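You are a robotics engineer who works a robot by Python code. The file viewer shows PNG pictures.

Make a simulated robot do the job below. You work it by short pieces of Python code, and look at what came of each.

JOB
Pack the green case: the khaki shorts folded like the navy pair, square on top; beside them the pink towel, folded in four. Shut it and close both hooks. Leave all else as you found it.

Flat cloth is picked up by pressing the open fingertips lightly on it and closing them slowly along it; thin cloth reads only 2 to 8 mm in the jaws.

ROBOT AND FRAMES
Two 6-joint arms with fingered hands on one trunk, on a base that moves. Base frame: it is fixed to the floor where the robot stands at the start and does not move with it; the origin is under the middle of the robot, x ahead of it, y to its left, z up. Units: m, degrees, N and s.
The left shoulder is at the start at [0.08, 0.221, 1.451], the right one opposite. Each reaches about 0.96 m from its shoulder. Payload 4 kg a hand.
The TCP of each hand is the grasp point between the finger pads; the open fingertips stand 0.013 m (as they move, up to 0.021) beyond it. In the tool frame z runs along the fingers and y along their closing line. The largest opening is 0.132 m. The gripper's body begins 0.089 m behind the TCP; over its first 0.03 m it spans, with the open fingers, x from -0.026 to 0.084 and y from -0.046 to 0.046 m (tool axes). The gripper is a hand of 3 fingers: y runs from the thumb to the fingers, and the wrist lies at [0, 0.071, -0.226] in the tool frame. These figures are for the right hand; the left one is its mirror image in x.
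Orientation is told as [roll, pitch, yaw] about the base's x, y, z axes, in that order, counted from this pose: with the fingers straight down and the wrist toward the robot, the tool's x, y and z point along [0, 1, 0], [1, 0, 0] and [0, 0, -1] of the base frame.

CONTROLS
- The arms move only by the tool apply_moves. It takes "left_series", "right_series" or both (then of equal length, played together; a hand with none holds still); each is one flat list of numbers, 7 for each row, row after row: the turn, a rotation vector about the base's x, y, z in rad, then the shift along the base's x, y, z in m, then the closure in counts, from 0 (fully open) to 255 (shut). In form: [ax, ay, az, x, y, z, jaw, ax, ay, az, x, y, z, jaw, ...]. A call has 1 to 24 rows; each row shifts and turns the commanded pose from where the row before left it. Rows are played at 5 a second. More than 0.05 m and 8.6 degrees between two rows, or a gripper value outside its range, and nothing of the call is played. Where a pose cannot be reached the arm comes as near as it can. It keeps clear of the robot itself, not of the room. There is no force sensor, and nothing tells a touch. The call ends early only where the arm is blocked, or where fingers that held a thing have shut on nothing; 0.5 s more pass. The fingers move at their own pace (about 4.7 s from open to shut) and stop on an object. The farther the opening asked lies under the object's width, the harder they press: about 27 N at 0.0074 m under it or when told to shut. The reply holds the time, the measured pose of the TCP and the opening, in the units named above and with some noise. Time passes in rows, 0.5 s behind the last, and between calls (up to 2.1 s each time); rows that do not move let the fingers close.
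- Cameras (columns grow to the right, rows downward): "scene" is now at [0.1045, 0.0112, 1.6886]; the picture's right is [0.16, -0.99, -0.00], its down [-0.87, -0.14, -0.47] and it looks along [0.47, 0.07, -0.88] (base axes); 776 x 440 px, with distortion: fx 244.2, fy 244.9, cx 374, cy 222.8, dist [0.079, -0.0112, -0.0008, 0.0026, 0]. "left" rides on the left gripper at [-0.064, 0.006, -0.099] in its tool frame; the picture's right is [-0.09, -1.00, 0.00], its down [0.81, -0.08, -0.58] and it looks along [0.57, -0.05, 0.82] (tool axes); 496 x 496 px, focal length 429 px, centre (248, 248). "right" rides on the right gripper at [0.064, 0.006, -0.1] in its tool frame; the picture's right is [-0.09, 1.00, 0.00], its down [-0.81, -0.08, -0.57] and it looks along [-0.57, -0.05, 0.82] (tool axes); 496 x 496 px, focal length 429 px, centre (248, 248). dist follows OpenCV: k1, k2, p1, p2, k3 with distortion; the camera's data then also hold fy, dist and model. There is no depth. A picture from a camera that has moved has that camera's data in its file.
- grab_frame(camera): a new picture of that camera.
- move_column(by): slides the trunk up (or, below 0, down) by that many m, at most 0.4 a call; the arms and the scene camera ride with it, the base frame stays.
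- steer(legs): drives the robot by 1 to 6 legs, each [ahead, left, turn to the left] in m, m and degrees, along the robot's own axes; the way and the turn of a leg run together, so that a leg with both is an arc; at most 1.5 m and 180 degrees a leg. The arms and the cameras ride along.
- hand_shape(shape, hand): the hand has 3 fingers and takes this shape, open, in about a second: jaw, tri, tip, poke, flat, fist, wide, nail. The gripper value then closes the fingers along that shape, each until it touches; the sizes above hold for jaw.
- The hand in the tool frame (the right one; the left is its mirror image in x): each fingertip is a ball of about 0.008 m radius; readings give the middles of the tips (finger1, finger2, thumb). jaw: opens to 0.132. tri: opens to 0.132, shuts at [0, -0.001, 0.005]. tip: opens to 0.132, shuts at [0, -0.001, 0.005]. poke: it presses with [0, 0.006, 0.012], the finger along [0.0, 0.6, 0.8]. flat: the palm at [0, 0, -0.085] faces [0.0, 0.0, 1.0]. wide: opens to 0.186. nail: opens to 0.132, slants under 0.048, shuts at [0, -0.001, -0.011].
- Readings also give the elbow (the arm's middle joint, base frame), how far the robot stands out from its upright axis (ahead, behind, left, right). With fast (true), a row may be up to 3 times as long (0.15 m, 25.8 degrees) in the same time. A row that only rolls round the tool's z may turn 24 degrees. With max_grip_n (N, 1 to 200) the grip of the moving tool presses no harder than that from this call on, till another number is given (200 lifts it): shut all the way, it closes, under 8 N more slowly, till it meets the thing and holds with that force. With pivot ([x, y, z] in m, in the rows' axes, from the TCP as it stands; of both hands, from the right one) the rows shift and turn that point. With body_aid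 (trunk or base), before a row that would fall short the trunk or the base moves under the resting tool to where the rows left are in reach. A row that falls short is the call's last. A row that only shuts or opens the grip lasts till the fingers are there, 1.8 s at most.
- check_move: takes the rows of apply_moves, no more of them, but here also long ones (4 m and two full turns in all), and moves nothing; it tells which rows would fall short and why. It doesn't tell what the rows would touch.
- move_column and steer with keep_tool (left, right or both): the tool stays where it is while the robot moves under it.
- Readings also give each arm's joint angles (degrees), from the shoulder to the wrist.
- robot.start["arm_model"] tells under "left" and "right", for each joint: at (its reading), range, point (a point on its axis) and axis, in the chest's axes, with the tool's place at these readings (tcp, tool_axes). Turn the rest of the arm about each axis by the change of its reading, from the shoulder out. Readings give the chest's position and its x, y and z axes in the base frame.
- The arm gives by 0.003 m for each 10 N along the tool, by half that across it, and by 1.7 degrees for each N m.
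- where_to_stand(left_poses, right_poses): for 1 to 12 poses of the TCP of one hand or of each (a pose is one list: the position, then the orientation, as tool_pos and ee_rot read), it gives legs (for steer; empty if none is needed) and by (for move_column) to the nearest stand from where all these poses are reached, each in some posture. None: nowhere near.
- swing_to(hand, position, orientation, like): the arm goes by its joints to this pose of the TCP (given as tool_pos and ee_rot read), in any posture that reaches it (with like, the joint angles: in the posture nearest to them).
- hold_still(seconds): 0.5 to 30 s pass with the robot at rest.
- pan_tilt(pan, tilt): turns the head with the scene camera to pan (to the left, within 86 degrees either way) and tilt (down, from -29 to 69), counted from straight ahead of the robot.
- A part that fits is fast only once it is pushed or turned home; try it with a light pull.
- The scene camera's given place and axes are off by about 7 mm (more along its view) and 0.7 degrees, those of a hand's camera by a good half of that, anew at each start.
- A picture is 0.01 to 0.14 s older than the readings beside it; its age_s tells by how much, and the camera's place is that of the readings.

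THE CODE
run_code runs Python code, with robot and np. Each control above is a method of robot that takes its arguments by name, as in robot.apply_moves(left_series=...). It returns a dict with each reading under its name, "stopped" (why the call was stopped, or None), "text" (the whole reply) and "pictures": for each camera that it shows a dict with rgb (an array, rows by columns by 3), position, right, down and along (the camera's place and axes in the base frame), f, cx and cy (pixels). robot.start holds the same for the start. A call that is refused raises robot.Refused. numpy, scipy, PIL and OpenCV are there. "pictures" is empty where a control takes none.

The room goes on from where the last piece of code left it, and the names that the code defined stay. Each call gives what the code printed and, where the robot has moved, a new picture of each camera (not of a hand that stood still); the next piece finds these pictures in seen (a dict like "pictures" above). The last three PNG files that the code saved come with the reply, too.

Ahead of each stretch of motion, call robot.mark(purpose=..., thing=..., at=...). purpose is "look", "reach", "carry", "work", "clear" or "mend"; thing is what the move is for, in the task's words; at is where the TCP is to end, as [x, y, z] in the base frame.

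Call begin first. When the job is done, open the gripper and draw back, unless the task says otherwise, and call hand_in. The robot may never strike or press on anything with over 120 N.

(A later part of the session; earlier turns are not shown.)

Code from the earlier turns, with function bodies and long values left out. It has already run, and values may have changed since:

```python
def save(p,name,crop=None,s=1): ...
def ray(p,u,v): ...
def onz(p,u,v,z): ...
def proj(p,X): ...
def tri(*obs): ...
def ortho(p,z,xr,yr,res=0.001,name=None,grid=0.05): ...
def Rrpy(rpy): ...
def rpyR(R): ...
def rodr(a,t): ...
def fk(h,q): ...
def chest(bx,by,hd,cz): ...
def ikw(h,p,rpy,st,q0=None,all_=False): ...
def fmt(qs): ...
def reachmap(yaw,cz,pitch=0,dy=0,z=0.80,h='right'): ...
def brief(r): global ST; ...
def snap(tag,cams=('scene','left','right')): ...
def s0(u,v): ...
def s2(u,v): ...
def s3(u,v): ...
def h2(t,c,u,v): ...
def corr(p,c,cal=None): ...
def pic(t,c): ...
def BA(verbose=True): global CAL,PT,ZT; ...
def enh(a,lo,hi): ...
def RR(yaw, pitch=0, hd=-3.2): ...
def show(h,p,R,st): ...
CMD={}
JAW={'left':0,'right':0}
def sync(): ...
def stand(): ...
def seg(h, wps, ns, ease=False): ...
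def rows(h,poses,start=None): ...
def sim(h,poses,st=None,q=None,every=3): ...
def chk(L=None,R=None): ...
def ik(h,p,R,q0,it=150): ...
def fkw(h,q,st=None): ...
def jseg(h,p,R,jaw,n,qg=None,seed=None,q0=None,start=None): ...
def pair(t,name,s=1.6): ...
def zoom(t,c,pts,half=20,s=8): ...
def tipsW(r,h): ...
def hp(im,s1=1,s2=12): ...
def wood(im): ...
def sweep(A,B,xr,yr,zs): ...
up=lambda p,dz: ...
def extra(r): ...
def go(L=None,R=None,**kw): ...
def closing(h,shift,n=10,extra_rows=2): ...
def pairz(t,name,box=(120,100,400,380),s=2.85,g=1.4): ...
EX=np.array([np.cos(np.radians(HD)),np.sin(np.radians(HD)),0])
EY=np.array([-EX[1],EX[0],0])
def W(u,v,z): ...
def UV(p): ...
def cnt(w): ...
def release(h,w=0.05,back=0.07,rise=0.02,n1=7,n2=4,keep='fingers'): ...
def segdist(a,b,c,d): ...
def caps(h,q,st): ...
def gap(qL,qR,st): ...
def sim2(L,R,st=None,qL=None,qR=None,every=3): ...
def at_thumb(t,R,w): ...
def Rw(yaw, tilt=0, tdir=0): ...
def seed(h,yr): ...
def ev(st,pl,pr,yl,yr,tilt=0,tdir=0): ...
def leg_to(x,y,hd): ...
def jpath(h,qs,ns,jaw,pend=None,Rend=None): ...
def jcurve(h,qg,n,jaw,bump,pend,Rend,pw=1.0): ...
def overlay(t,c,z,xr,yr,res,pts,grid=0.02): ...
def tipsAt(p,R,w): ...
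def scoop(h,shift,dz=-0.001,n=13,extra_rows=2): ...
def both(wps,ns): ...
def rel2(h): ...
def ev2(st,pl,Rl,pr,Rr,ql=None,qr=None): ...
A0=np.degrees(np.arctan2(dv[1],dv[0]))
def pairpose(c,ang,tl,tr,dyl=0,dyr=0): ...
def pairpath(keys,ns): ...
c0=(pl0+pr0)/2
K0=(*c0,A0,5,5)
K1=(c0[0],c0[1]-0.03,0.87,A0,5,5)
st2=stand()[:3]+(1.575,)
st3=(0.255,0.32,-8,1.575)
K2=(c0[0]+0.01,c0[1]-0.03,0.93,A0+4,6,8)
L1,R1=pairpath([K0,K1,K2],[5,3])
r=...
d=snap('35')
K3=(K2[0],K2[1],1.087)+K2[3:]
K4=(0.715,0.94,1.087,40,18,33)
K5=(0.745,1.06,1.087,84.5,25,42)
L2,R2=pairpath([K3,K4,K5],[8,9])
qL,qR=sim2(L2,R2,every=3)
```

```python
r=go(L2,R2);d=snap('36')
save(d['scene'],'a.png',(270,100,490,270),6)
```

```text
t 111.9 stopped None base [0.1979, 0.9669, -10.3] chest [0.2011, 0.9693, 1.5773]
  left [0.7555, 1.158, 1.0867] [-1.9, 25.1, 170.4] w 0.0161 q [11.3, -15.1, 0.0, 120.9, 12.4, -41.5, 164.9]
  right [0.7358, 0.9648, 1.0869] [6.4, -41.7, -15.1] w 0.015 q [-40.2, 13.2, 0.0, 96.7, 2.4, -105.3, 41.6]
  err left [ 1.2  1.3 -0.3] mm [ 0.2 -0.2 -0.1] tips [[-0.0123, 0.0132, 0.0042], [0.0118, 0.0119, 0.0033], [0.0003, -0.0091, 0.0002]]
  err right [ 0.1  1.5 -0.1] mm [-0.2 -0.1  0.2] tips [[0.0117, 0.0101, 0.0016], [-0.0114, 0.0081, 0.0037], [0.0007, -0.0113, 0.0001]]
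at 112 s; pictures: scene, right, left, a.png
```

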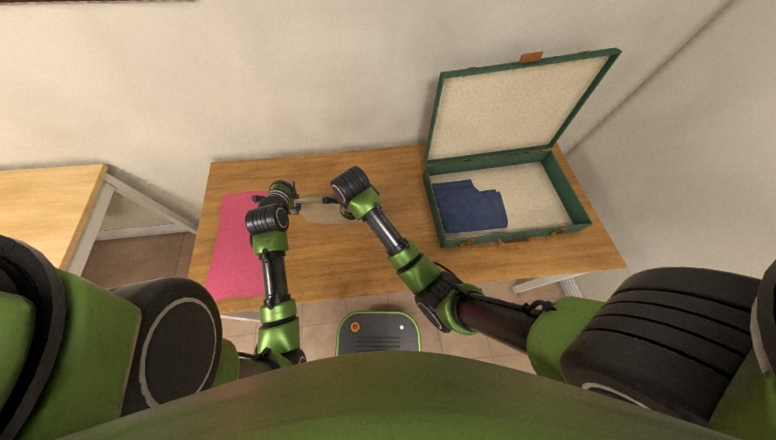

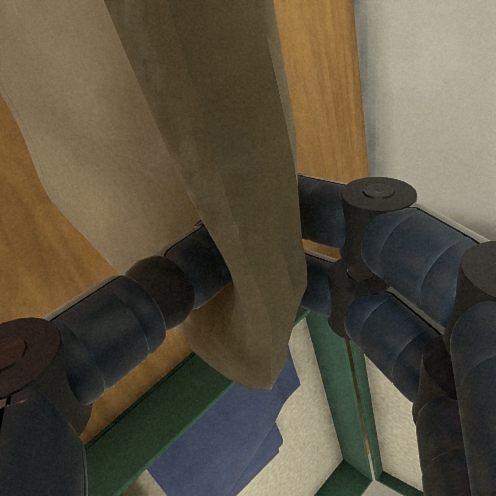

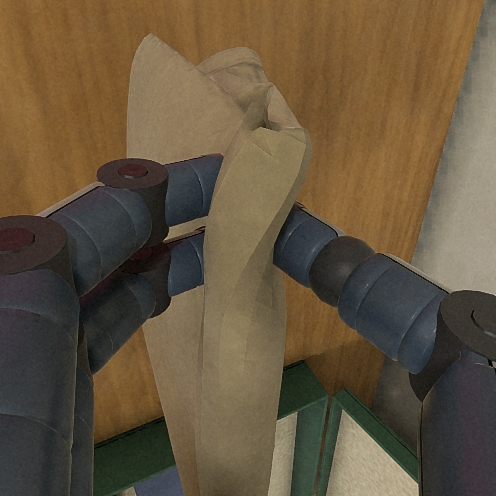

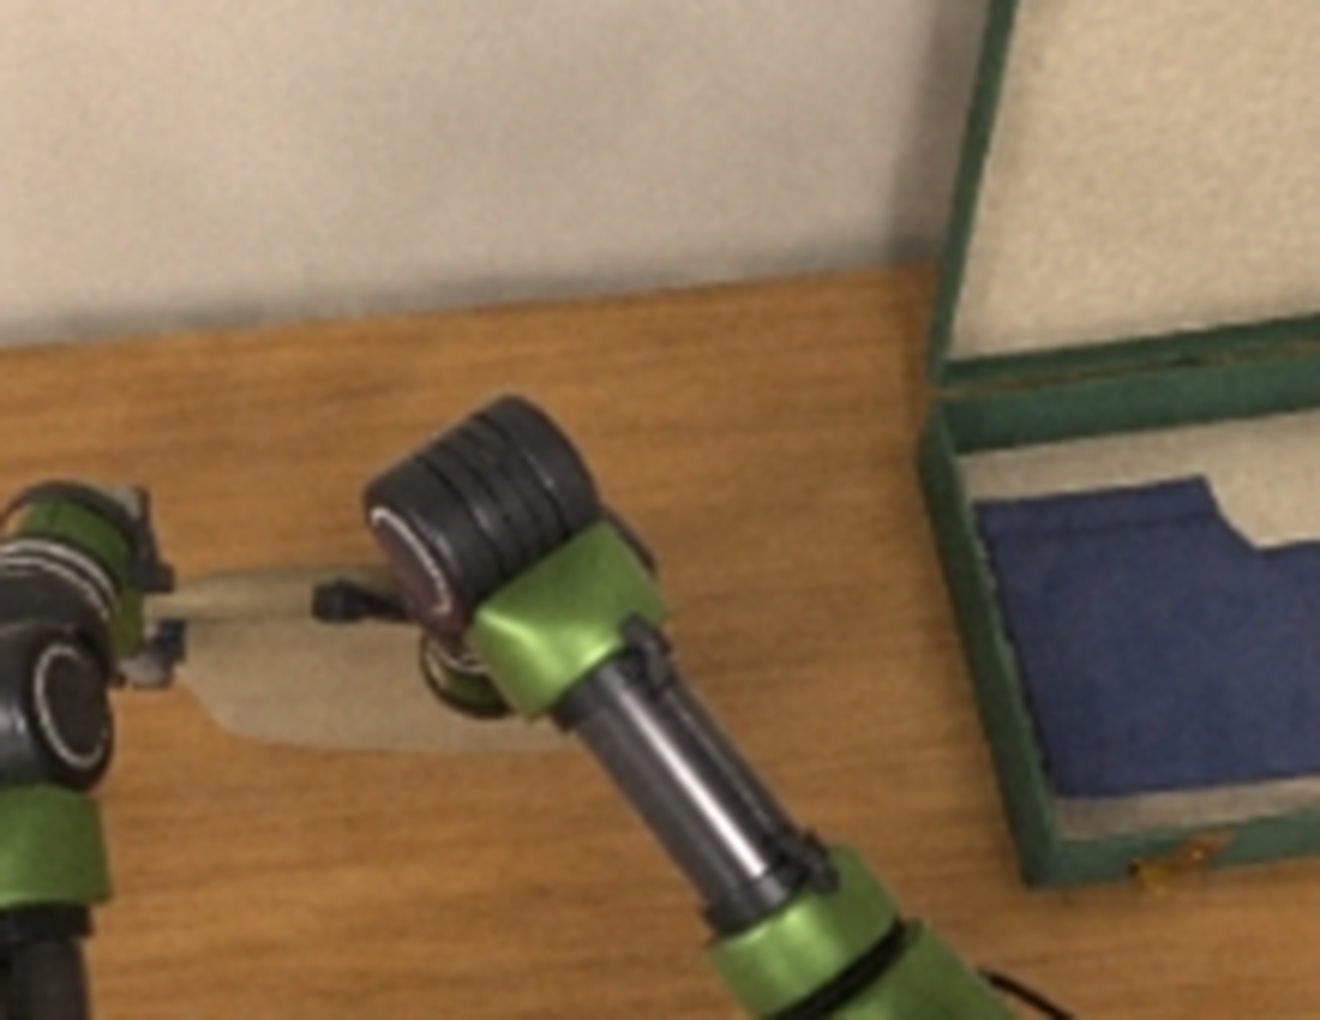

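```python
r=robot.steer(legs=[leg_to(0.255,0.32,-7.5)]);brief(r);print(extra(r));sync();d=snap('37')
save(d['scene'],'a.png',(240,90,560,300),5)
```

```text
t 116.9 stopped None base [0.2565, 0.3373, -7.5] chest [0.2601, 0.3338, 1.5773]
  left [0.8047, 0.5487, 1.088] [-2.2, 25.1, 172.9] w 0.0161 q [11.2, -15.3, 0.0, 121.1, 12.2, -41.5, 165.0]
  right [0.7943, 0.3549, 1.0871] [6.8, -41.6, -12.9] w 0.015 q [-40.2, 13.2, 0.0, 96.8, 2.6, -105.3, 41.7]
[]
at 117 s; pictures: scene, right, left, a.png
```

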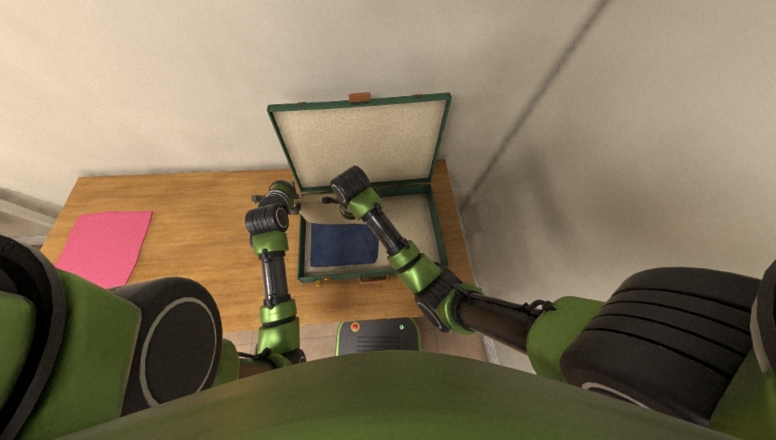

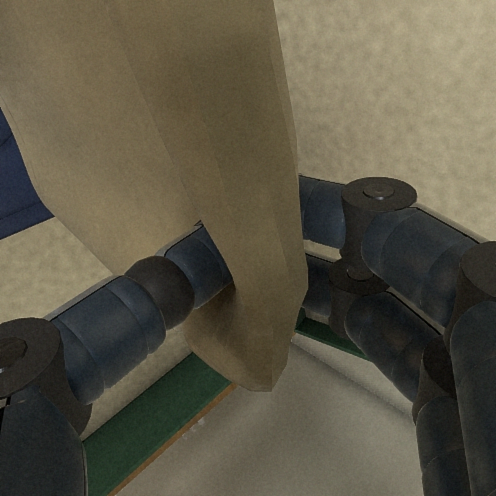

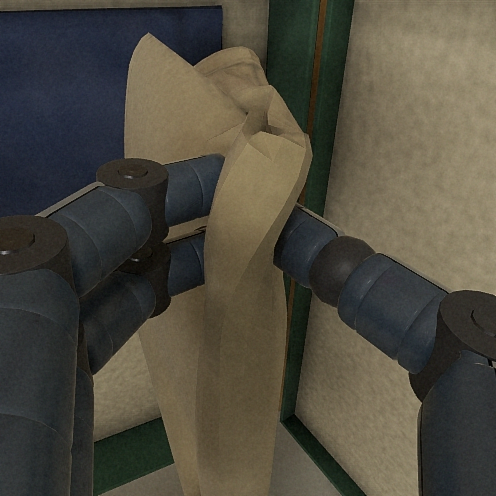

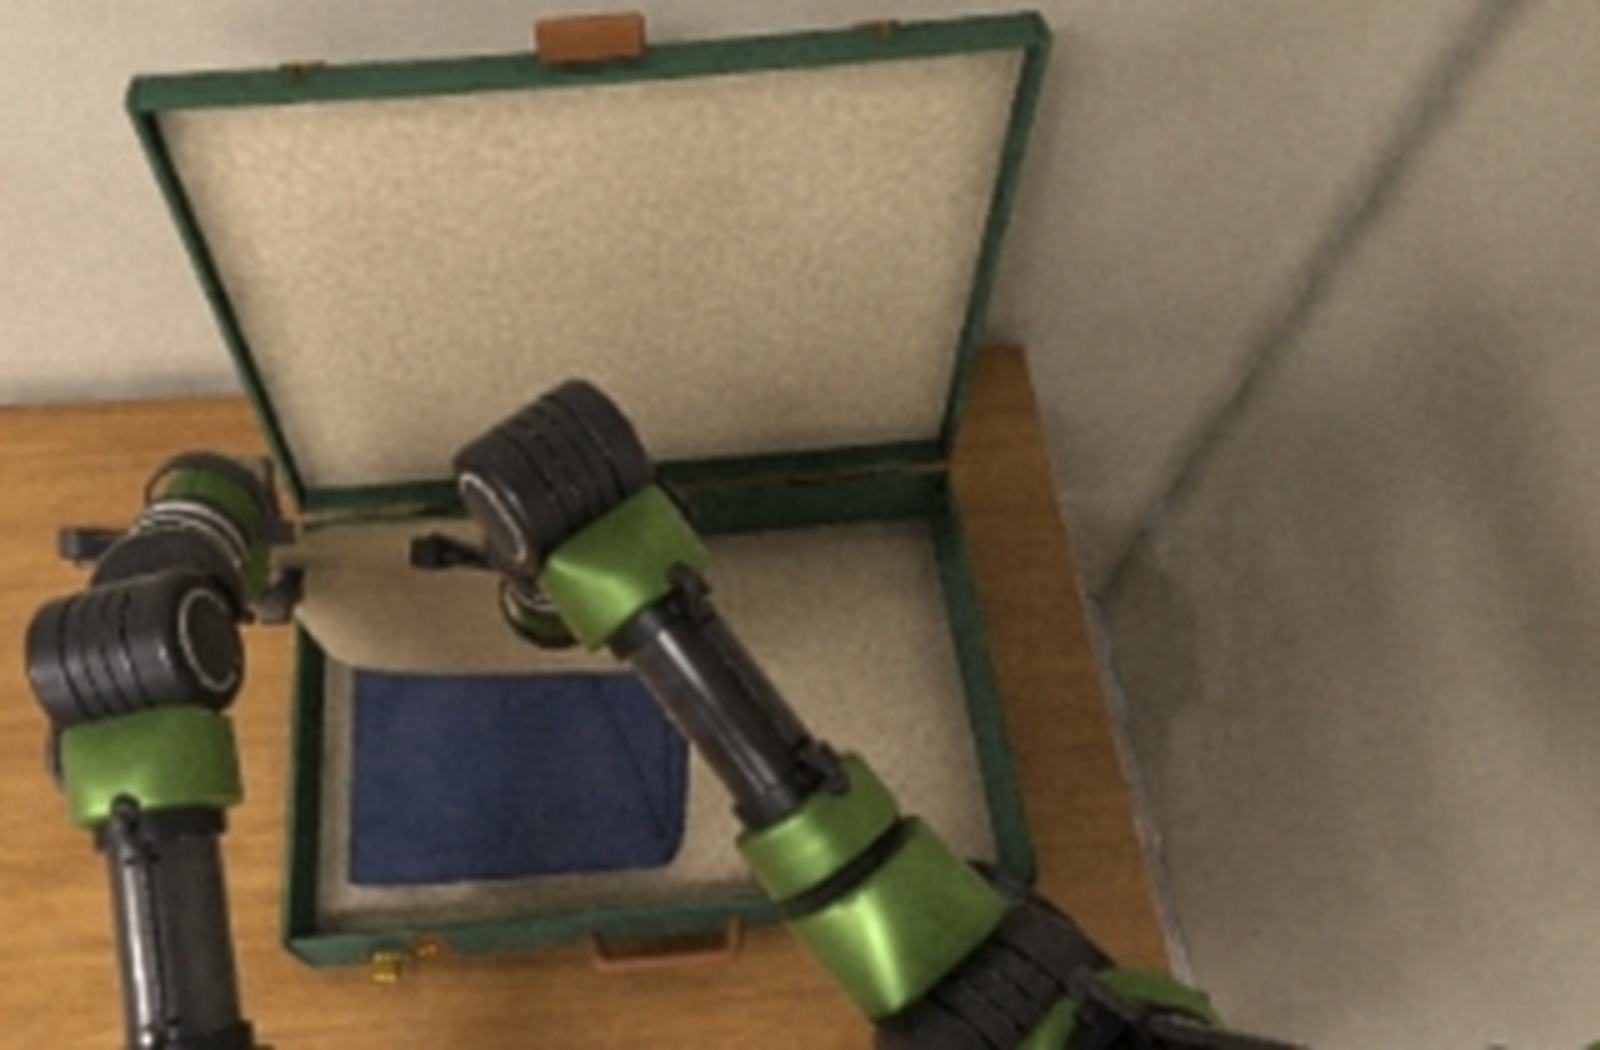

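```python
S=pic('37','scene')
print(onz(S,240+350/5,90+884/5,0.782),onz(S,240+668/5,90+864/5,0.778),onz(pic('37','left'),223,6,0.78))
cc=(CMD['left'][0]+CMD['right'][0])/2;dv=CMD['left'][0]-CMD['right'][0];ang=np.degrees(np.arctan2(dv[1],dv[0]));print(cc,ang)
yc=lambda x:0.435-(x-0.70)*0.04
Ka=(*cc,ang,25,42);Kb=(0.925,yc(0.925),1.025,87.3,28,42);Kc=(0.93,yc(0.93),0.995,87.3,28,41);Kd=(0.91,yc(0.91),0.96,87.3,27,39);Ke=(0.825,yc(0.825),0.918,87.3,24,33)
L3,R3=pairpath([Ka,Kb,Kc,Kd,Ke],[6,2,2,4])
sim2(L3,R3,every=3)
robot.mark(purpose='carry',thing='khaki shorts',at=[0.695,0.338,0.812])
r=go(L3,R3);d=snap('38')
save(d['scene'],'a.png',(240,140,480,300),6)
```

```text
[0.659 0.578 0.782] [0.642 0.308 0.778] [0.925 0.568 0.78 ]
[0.799 0.452 1.088] 86.92825027805898
0 L [ 10 -12 117  11 -40 167]  R [ -38   15   93    3 -103   40]  0.069 ('flange', 'cam')
3 L [  7  -4 103   9 -33 169]  R [-33  22  77   3 -95  35]  0.069 ('flange', 'cam')
6 L [  6   2  90   8 -24 169]  R [-30  30  60   4 -86  31]  0.069 ('flange', 'cam')
9 L [  6   1  83  11 -18 166]  R [-31  30  52   5 -80  31]  0.068 ('flange', 'cam')
12 L [  6  -7  87  13 -16 164]  R [-33  22  59   7 -84  33]  0.068 ('flange', 'cam')
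13 L [  6  -9  88  14 -15 164]  R [-34  20  61   8 -85  34]  0.068 ('flange', 'cam')
worst gap (np.float64(0.068), 'flange', 'cam', 7)
t 120.9 stopped None base [0.2579, 0.3355, -7.4] chest [0.26, 0.3383, 1.5773]
  left [0.8297, 0.5303, 0.9176] [-1.7, 24.3, 173.4] w 0.0157 q [6.8, -9.2, 0.0, 87.6, 15.6, -14.6, 161.3]
  right [0.8205, 0.3361, 0.9177] [4.6, -32.9, -11.7] w 0.015 q [-34.2, 20.7, 0.0, 59.8, 7.2, -83.9, 34.5]
  err left [ 0.1  3.3 -0.4] mm [ 0.1 -0.4 -0. ] tips [[-0.0123, 0.0132, 0.0042], [0.0118, 0.0119, 0.0033], [0.0003, -0.0091, 0.0002]]
  err right [ 0.1  3.1 -0.3] mm [-0.2 -0.2 -0.2] tips [[0.0117, 0.0101, 0.0016], [-0.0114, 0.0081, 0.0037], [0.0004, -0.0109, 0.0013]]
at 121 s; pictures: scene, right, left, a.png
```

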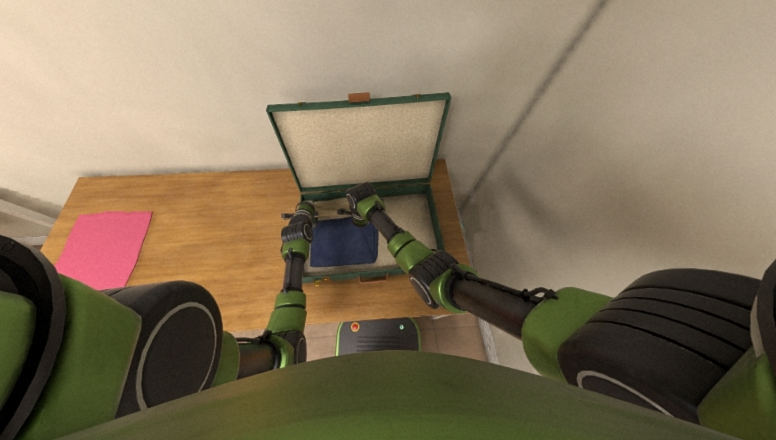

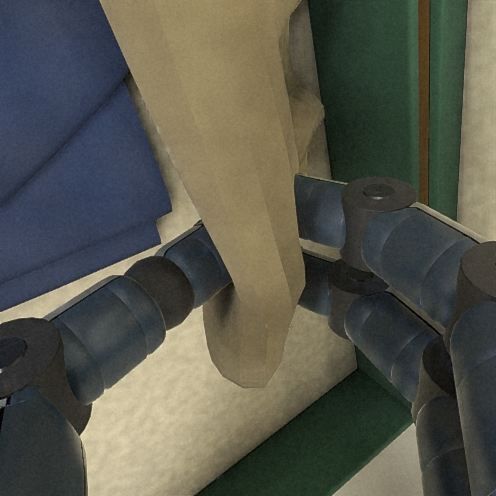

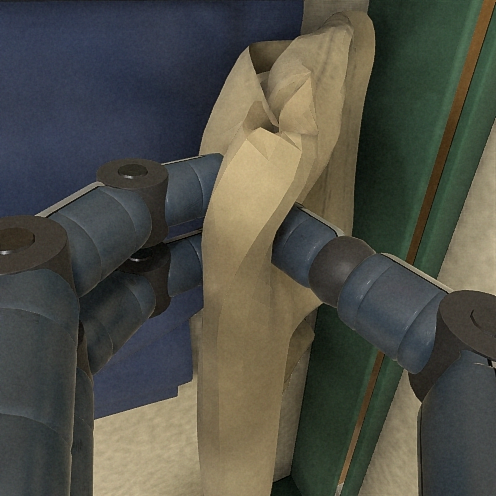

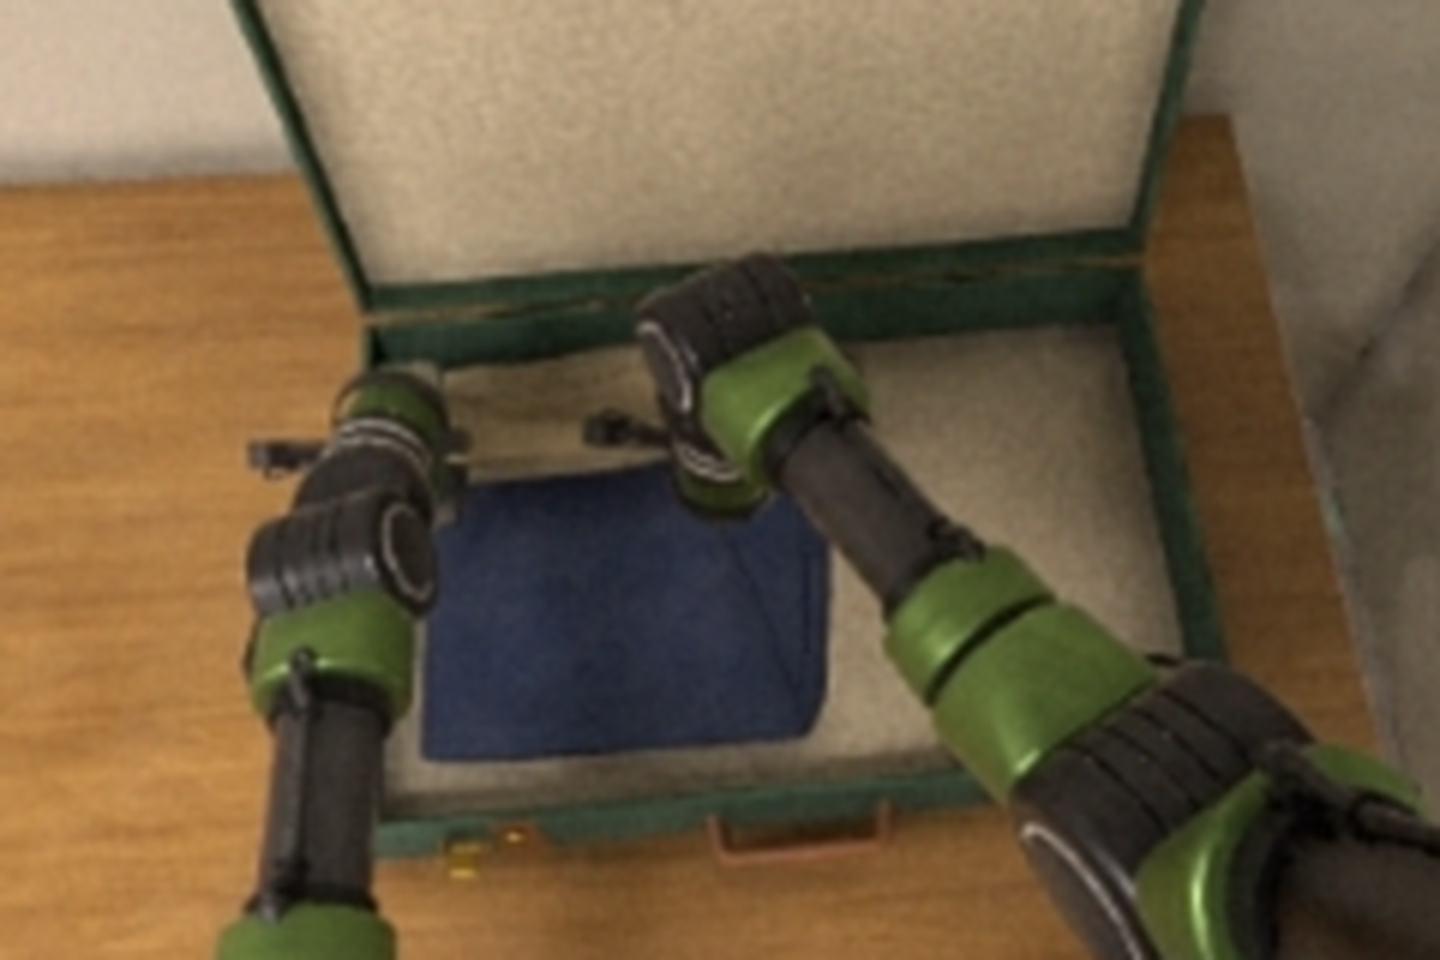

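```python
Kf=(0.755,yc(0.755),0.868,87.3,20,27);Kg=(0.697,0.434,0.814,87.3,15,22)
L4,R4=pairpath([Ke,Kf,Kg],[4,5])
sim2(L4,R4,every=4)
r=go(L4,R4);d=snap('39')
ortho(pic('39','scene'),0.795,(0.52,1.04),(-0.05,0.7),0.0005,'a.png',0.05);
```

```text
0 L [  7 -11  88  16 -15 161]  R [-35  19  61   8 -85  35]  0.068 ('flange', 'cam')
4 L [  7 -16  85  21 -11 155]  R [-37  15  59  11 -83  36]  0.068 ('flange', 'cam')
8 L [  7 -18  80  28  -8 149]  R [-39  14  53  14 -79  37]  0.068 ('flange', 'cam')
worst gap (np.float64(0.068), 'flange', 'cam', 0)
t 123.4 stopped None base [0.2579, 0.3355, -7.4] chest [0.2596, 0.3383, 1.5773]
  left [0.7016, 0.5333, 0.814] [-1.0, 15.1, 173.6] w 0.0157 q [6.9, -17.5, 0.0, 79.4, 29.5, -7.8, 146.8]
  right [0.6924, 0.3404, 0.8147] [3.0, -22.1, -10.6] w 0.015 q [-39.4, 14.1, 0.0, 52.2, 13.9, -78.5, 36.5]
  err left [0.  2.3 0. ] mm [ 0.1 -0.1 -0.1] tips [[-0.0123, 0.0132, 0.0042], [0.0121, 0.0119, 0.0035], [-0.0002, -0.0074, -0.0001]]
  err right [-0.   3.4  0.7] mm [-0.1 -0.3  0.2] tips [[0.0117, 0.0101, 0.0016], [-0.0114, 0.0081, 0.0037], [0.0004, -0.0109, 0.0013]]
at 123 s; pictures: scene, right, left, a.png
```

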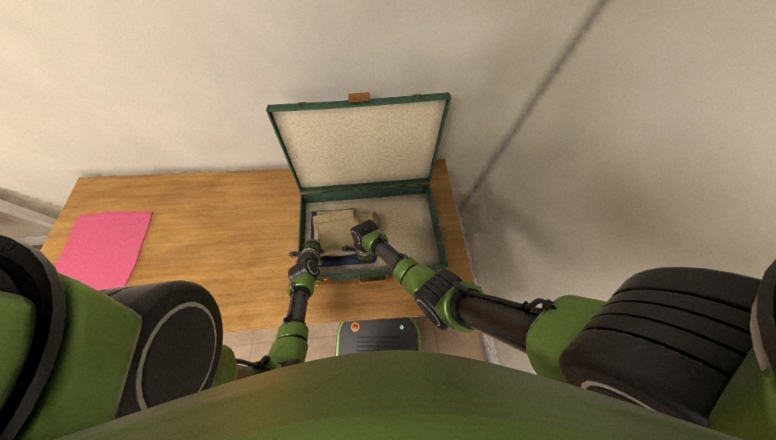

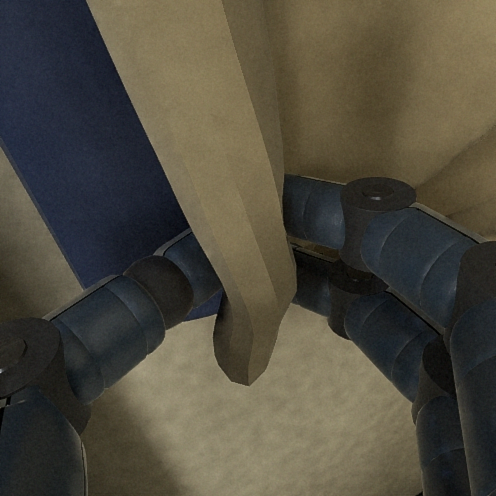

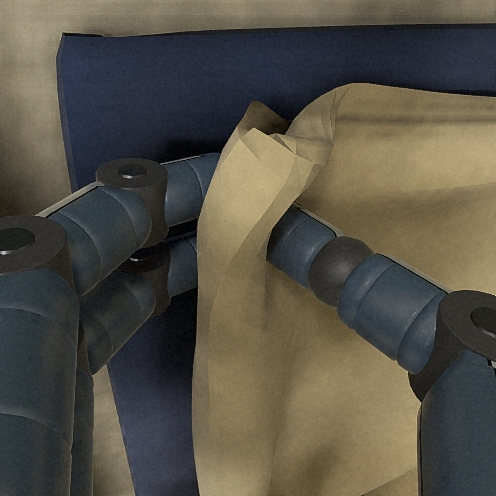

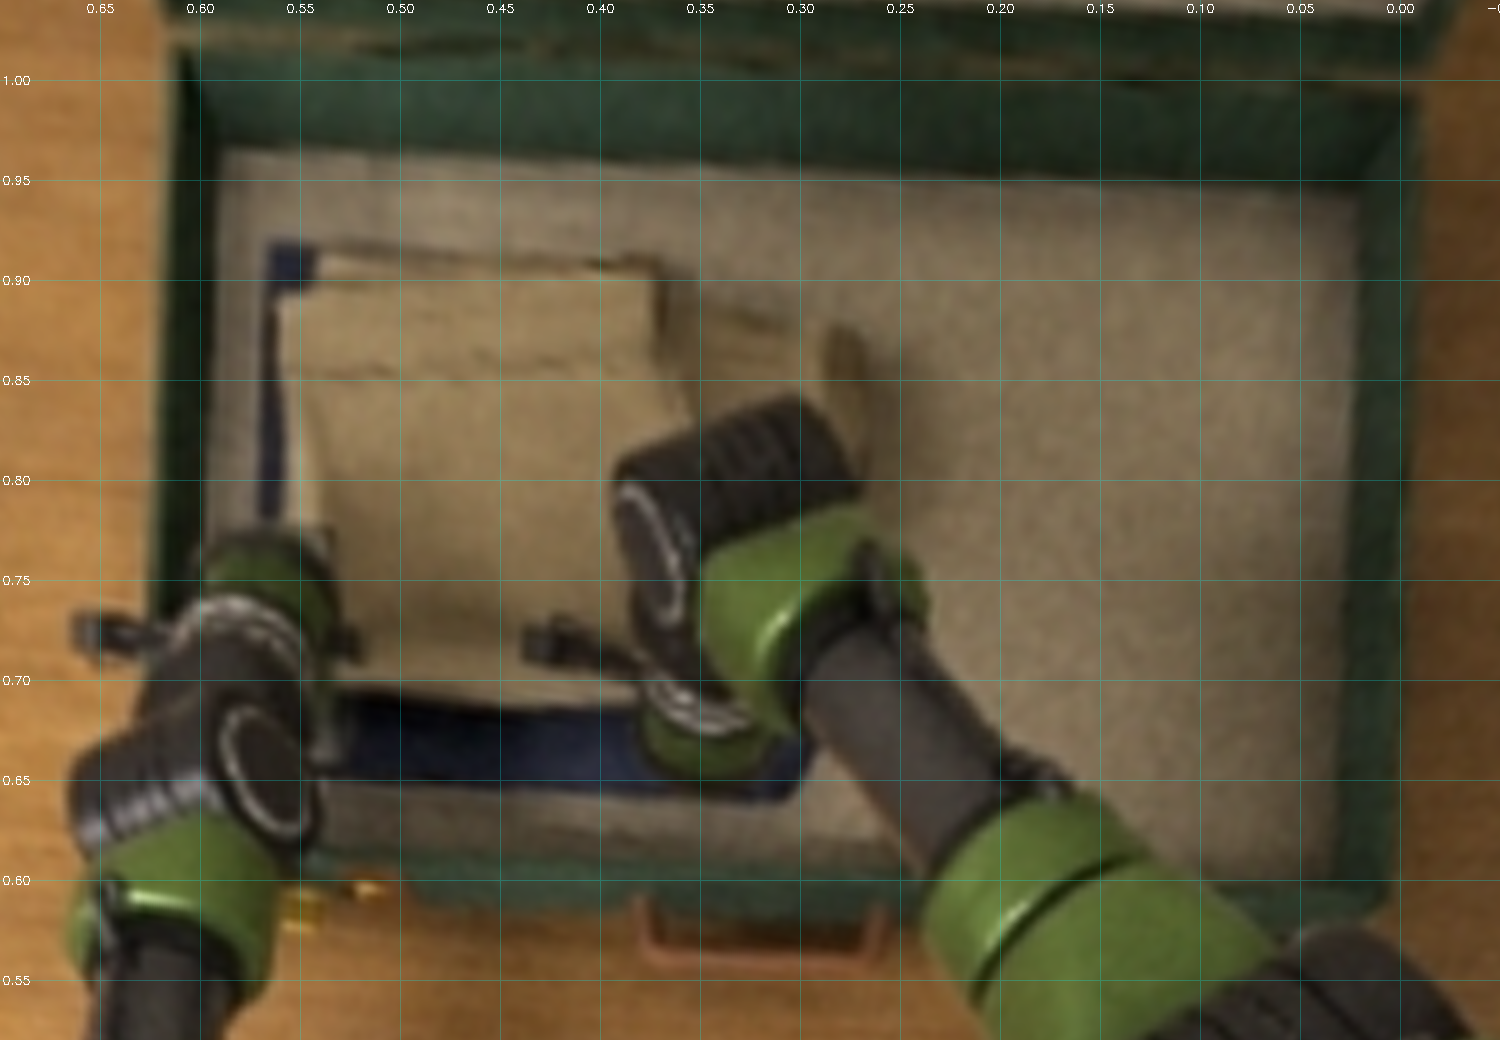

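```python
JAW['left']=JAW['right']=cnt(0.015)
def rel3(h):
    p,R=CMD[h]
    return seg(h,[(p-EX*0.008+EY*0.005+[0,0,0.002],None,cnt(0.045)),(p-EX*0.022+EY*0.005+[0,0,0.035],None,cnt(0.055)),(p-EX*0.025+EY*0.005+[0,0,0.13],None,cnt(0.06))],[6,3,4])
Lp=rel3('left');Rp=rel3('right')
sim2(Lp,Rp,every=4)
robot.mark(purpose='clear',thing='khaki shorts',at=list(Rp[-1][0]))
r=go(Lp,Rp);d=snap('40')
ortho(pic('40','scene'),0.795,(0.52,1.04),(-0.05,0.7),0.0005,'a.png',0.05);pair('40','b.png')
```

```text
0 L [  7 -18  80  29  -9 147]  R [-39  13  54  14 -79  37]  0.068 ('flange', 'cam')
4 L [  8 -19  81  33  -9 143]  R [-40  13  55  14 -80  38]  0.068 ('flange', 'cam')
8 L [  9 -24  91  24 -14 151]  R [-42   8  68  14 -87  41]  0.068 ('flange', 'cam')
12 L [  9 -29 111  12 -28 164]  R [ -42    4   88   15 -103   46]  0.068 ('flange', 'cam')
worst gap (np.float64(0.068), 'flange', 'cam', 0)
t 127.3 stopped None base [0.2579, 0.3355, -7.4] chest [0.2587, 0.3382, 1.5773]
  left [0.6768, 0.5386, 0.9431] [-1.0, 15.1, 173.6] w 0.0598 q [8.4, -29.1, 0.0, 110.6, 11.3, -26.9, 165.1]
  right [0.6674, 0.346, 0.944] [2.9, -21.9, -10.4] w 0.0598 q [-41.7, 4.4, 0.0, 87.5, 14.6, -103.0, 44.9]
  err left [-0.1  1.2 -0.9] mm [ 0.1 -0.1 -0.1] tips [[-0.012, 0.0383, 0.0051], [0.0116, 0.0382, 0.0046], [0.0003, -0.0387, 0.0041]]
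  err right [-0.3  2.6  0. ] mm [-0.1 -0.1  0.3] tips [[0.0116, 0.0381, 0.0063], [-0.0123, 0.0369, 0.0047], [-0.0006, -0.0384, 0.0046]]
at 127 s; pictures: scene, right, left, a.png, b.png
```

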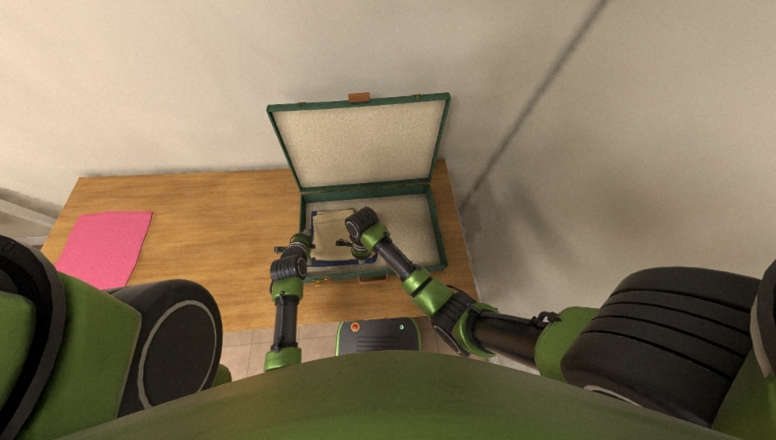

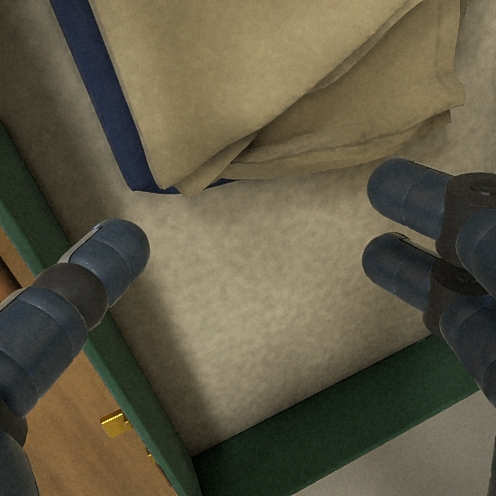

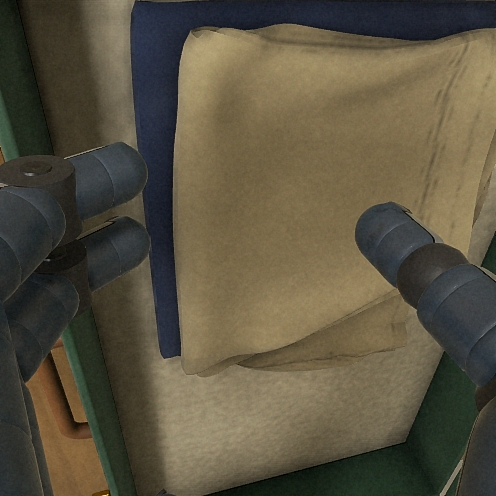

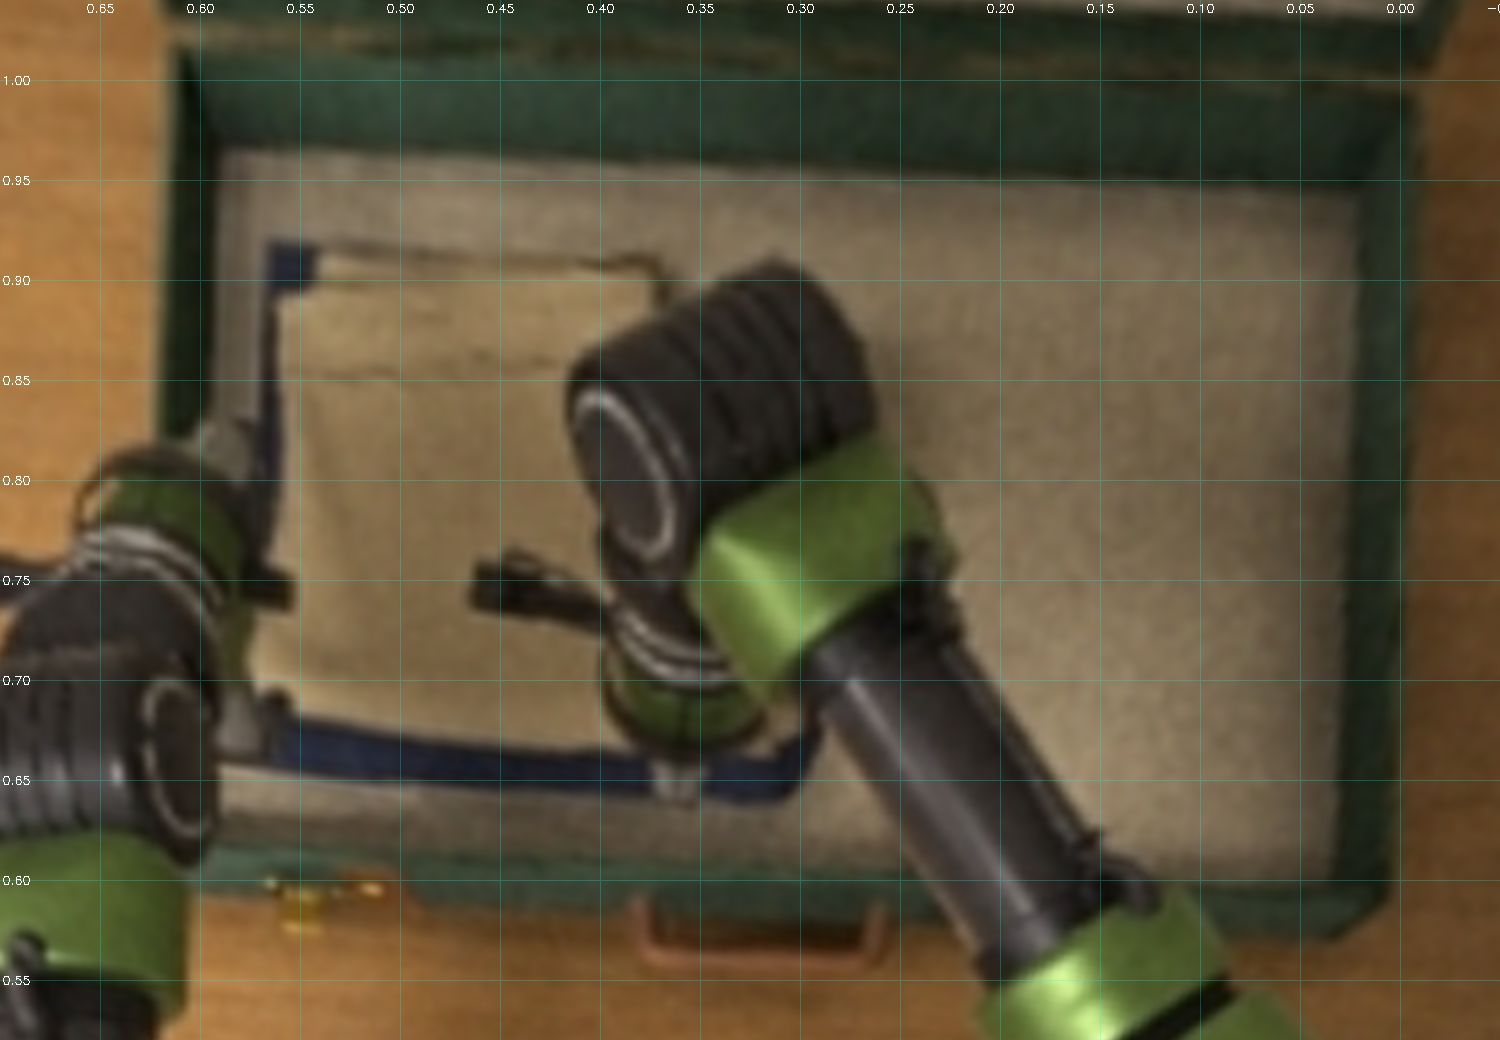

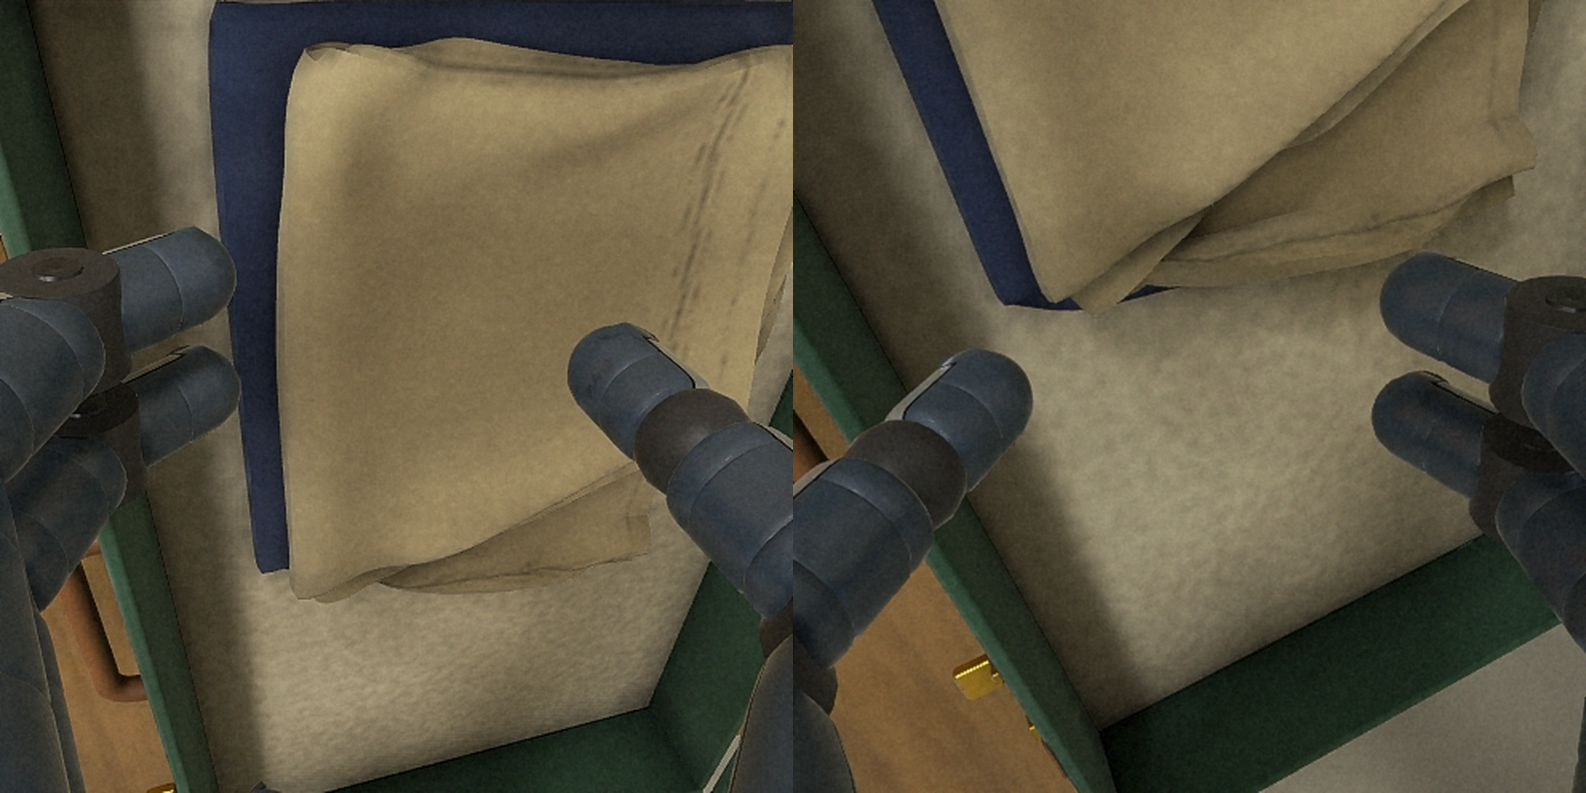

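```python
print('leg',onz(pic('16','scene'),248,280,0),onz(pic('2','scene'),222,252,0.0),onz(pic('23','scene'),281,314,0),onz(pic('3','scene'),254,316,0))
print('other leg',onz(pic('16','scene'),159,272,0),onz(pic('2','scene'),171,253,0))
print('other top',tri((pic('2','scene'),111,75),(pic('23','scene'),114,139),(pic('35','scene'),108,165)))
print(onz(pic('2','scene'),20,197,0.76),onz(pic('23','scene'),63,262,0.76))
for n in ('twFR','twFL','twNR','twNL'): print(n,PT[n])
ortho(pic('23','scene'),0.766,(0.4,1.15),(1.15,2.1),0.0007,'a.png',0.05)
ortho(pic('16','scene'),0.0,(-0.1,1.0),(0.9,2.4),0.0012,'b.png',0.1);
```

```text
leg [ 0.53   1.658 -0.   ] [ 0.623  1.844 -0.   ] [0.545 1.697 0.   ] [0.535 1.666 0.   ]
other leg [ 0.612  2.177 -0.   ] [0.613 2.181 0.   ]
other top (array([1.272, 2.083, 0.806]), [0.0025, 0.0032, 0.0017])
[0.606 2.182 0.76 ] [0.757 2.168 0.76 ]
twFR [1.023 1.283 0.766]
twFL [1.042 1.579 0.767]
twNR [0.527 1.319 0.767]
twNL [0.548 1.611 0.767]
at 127 s; pictures: a.png, b.png
```

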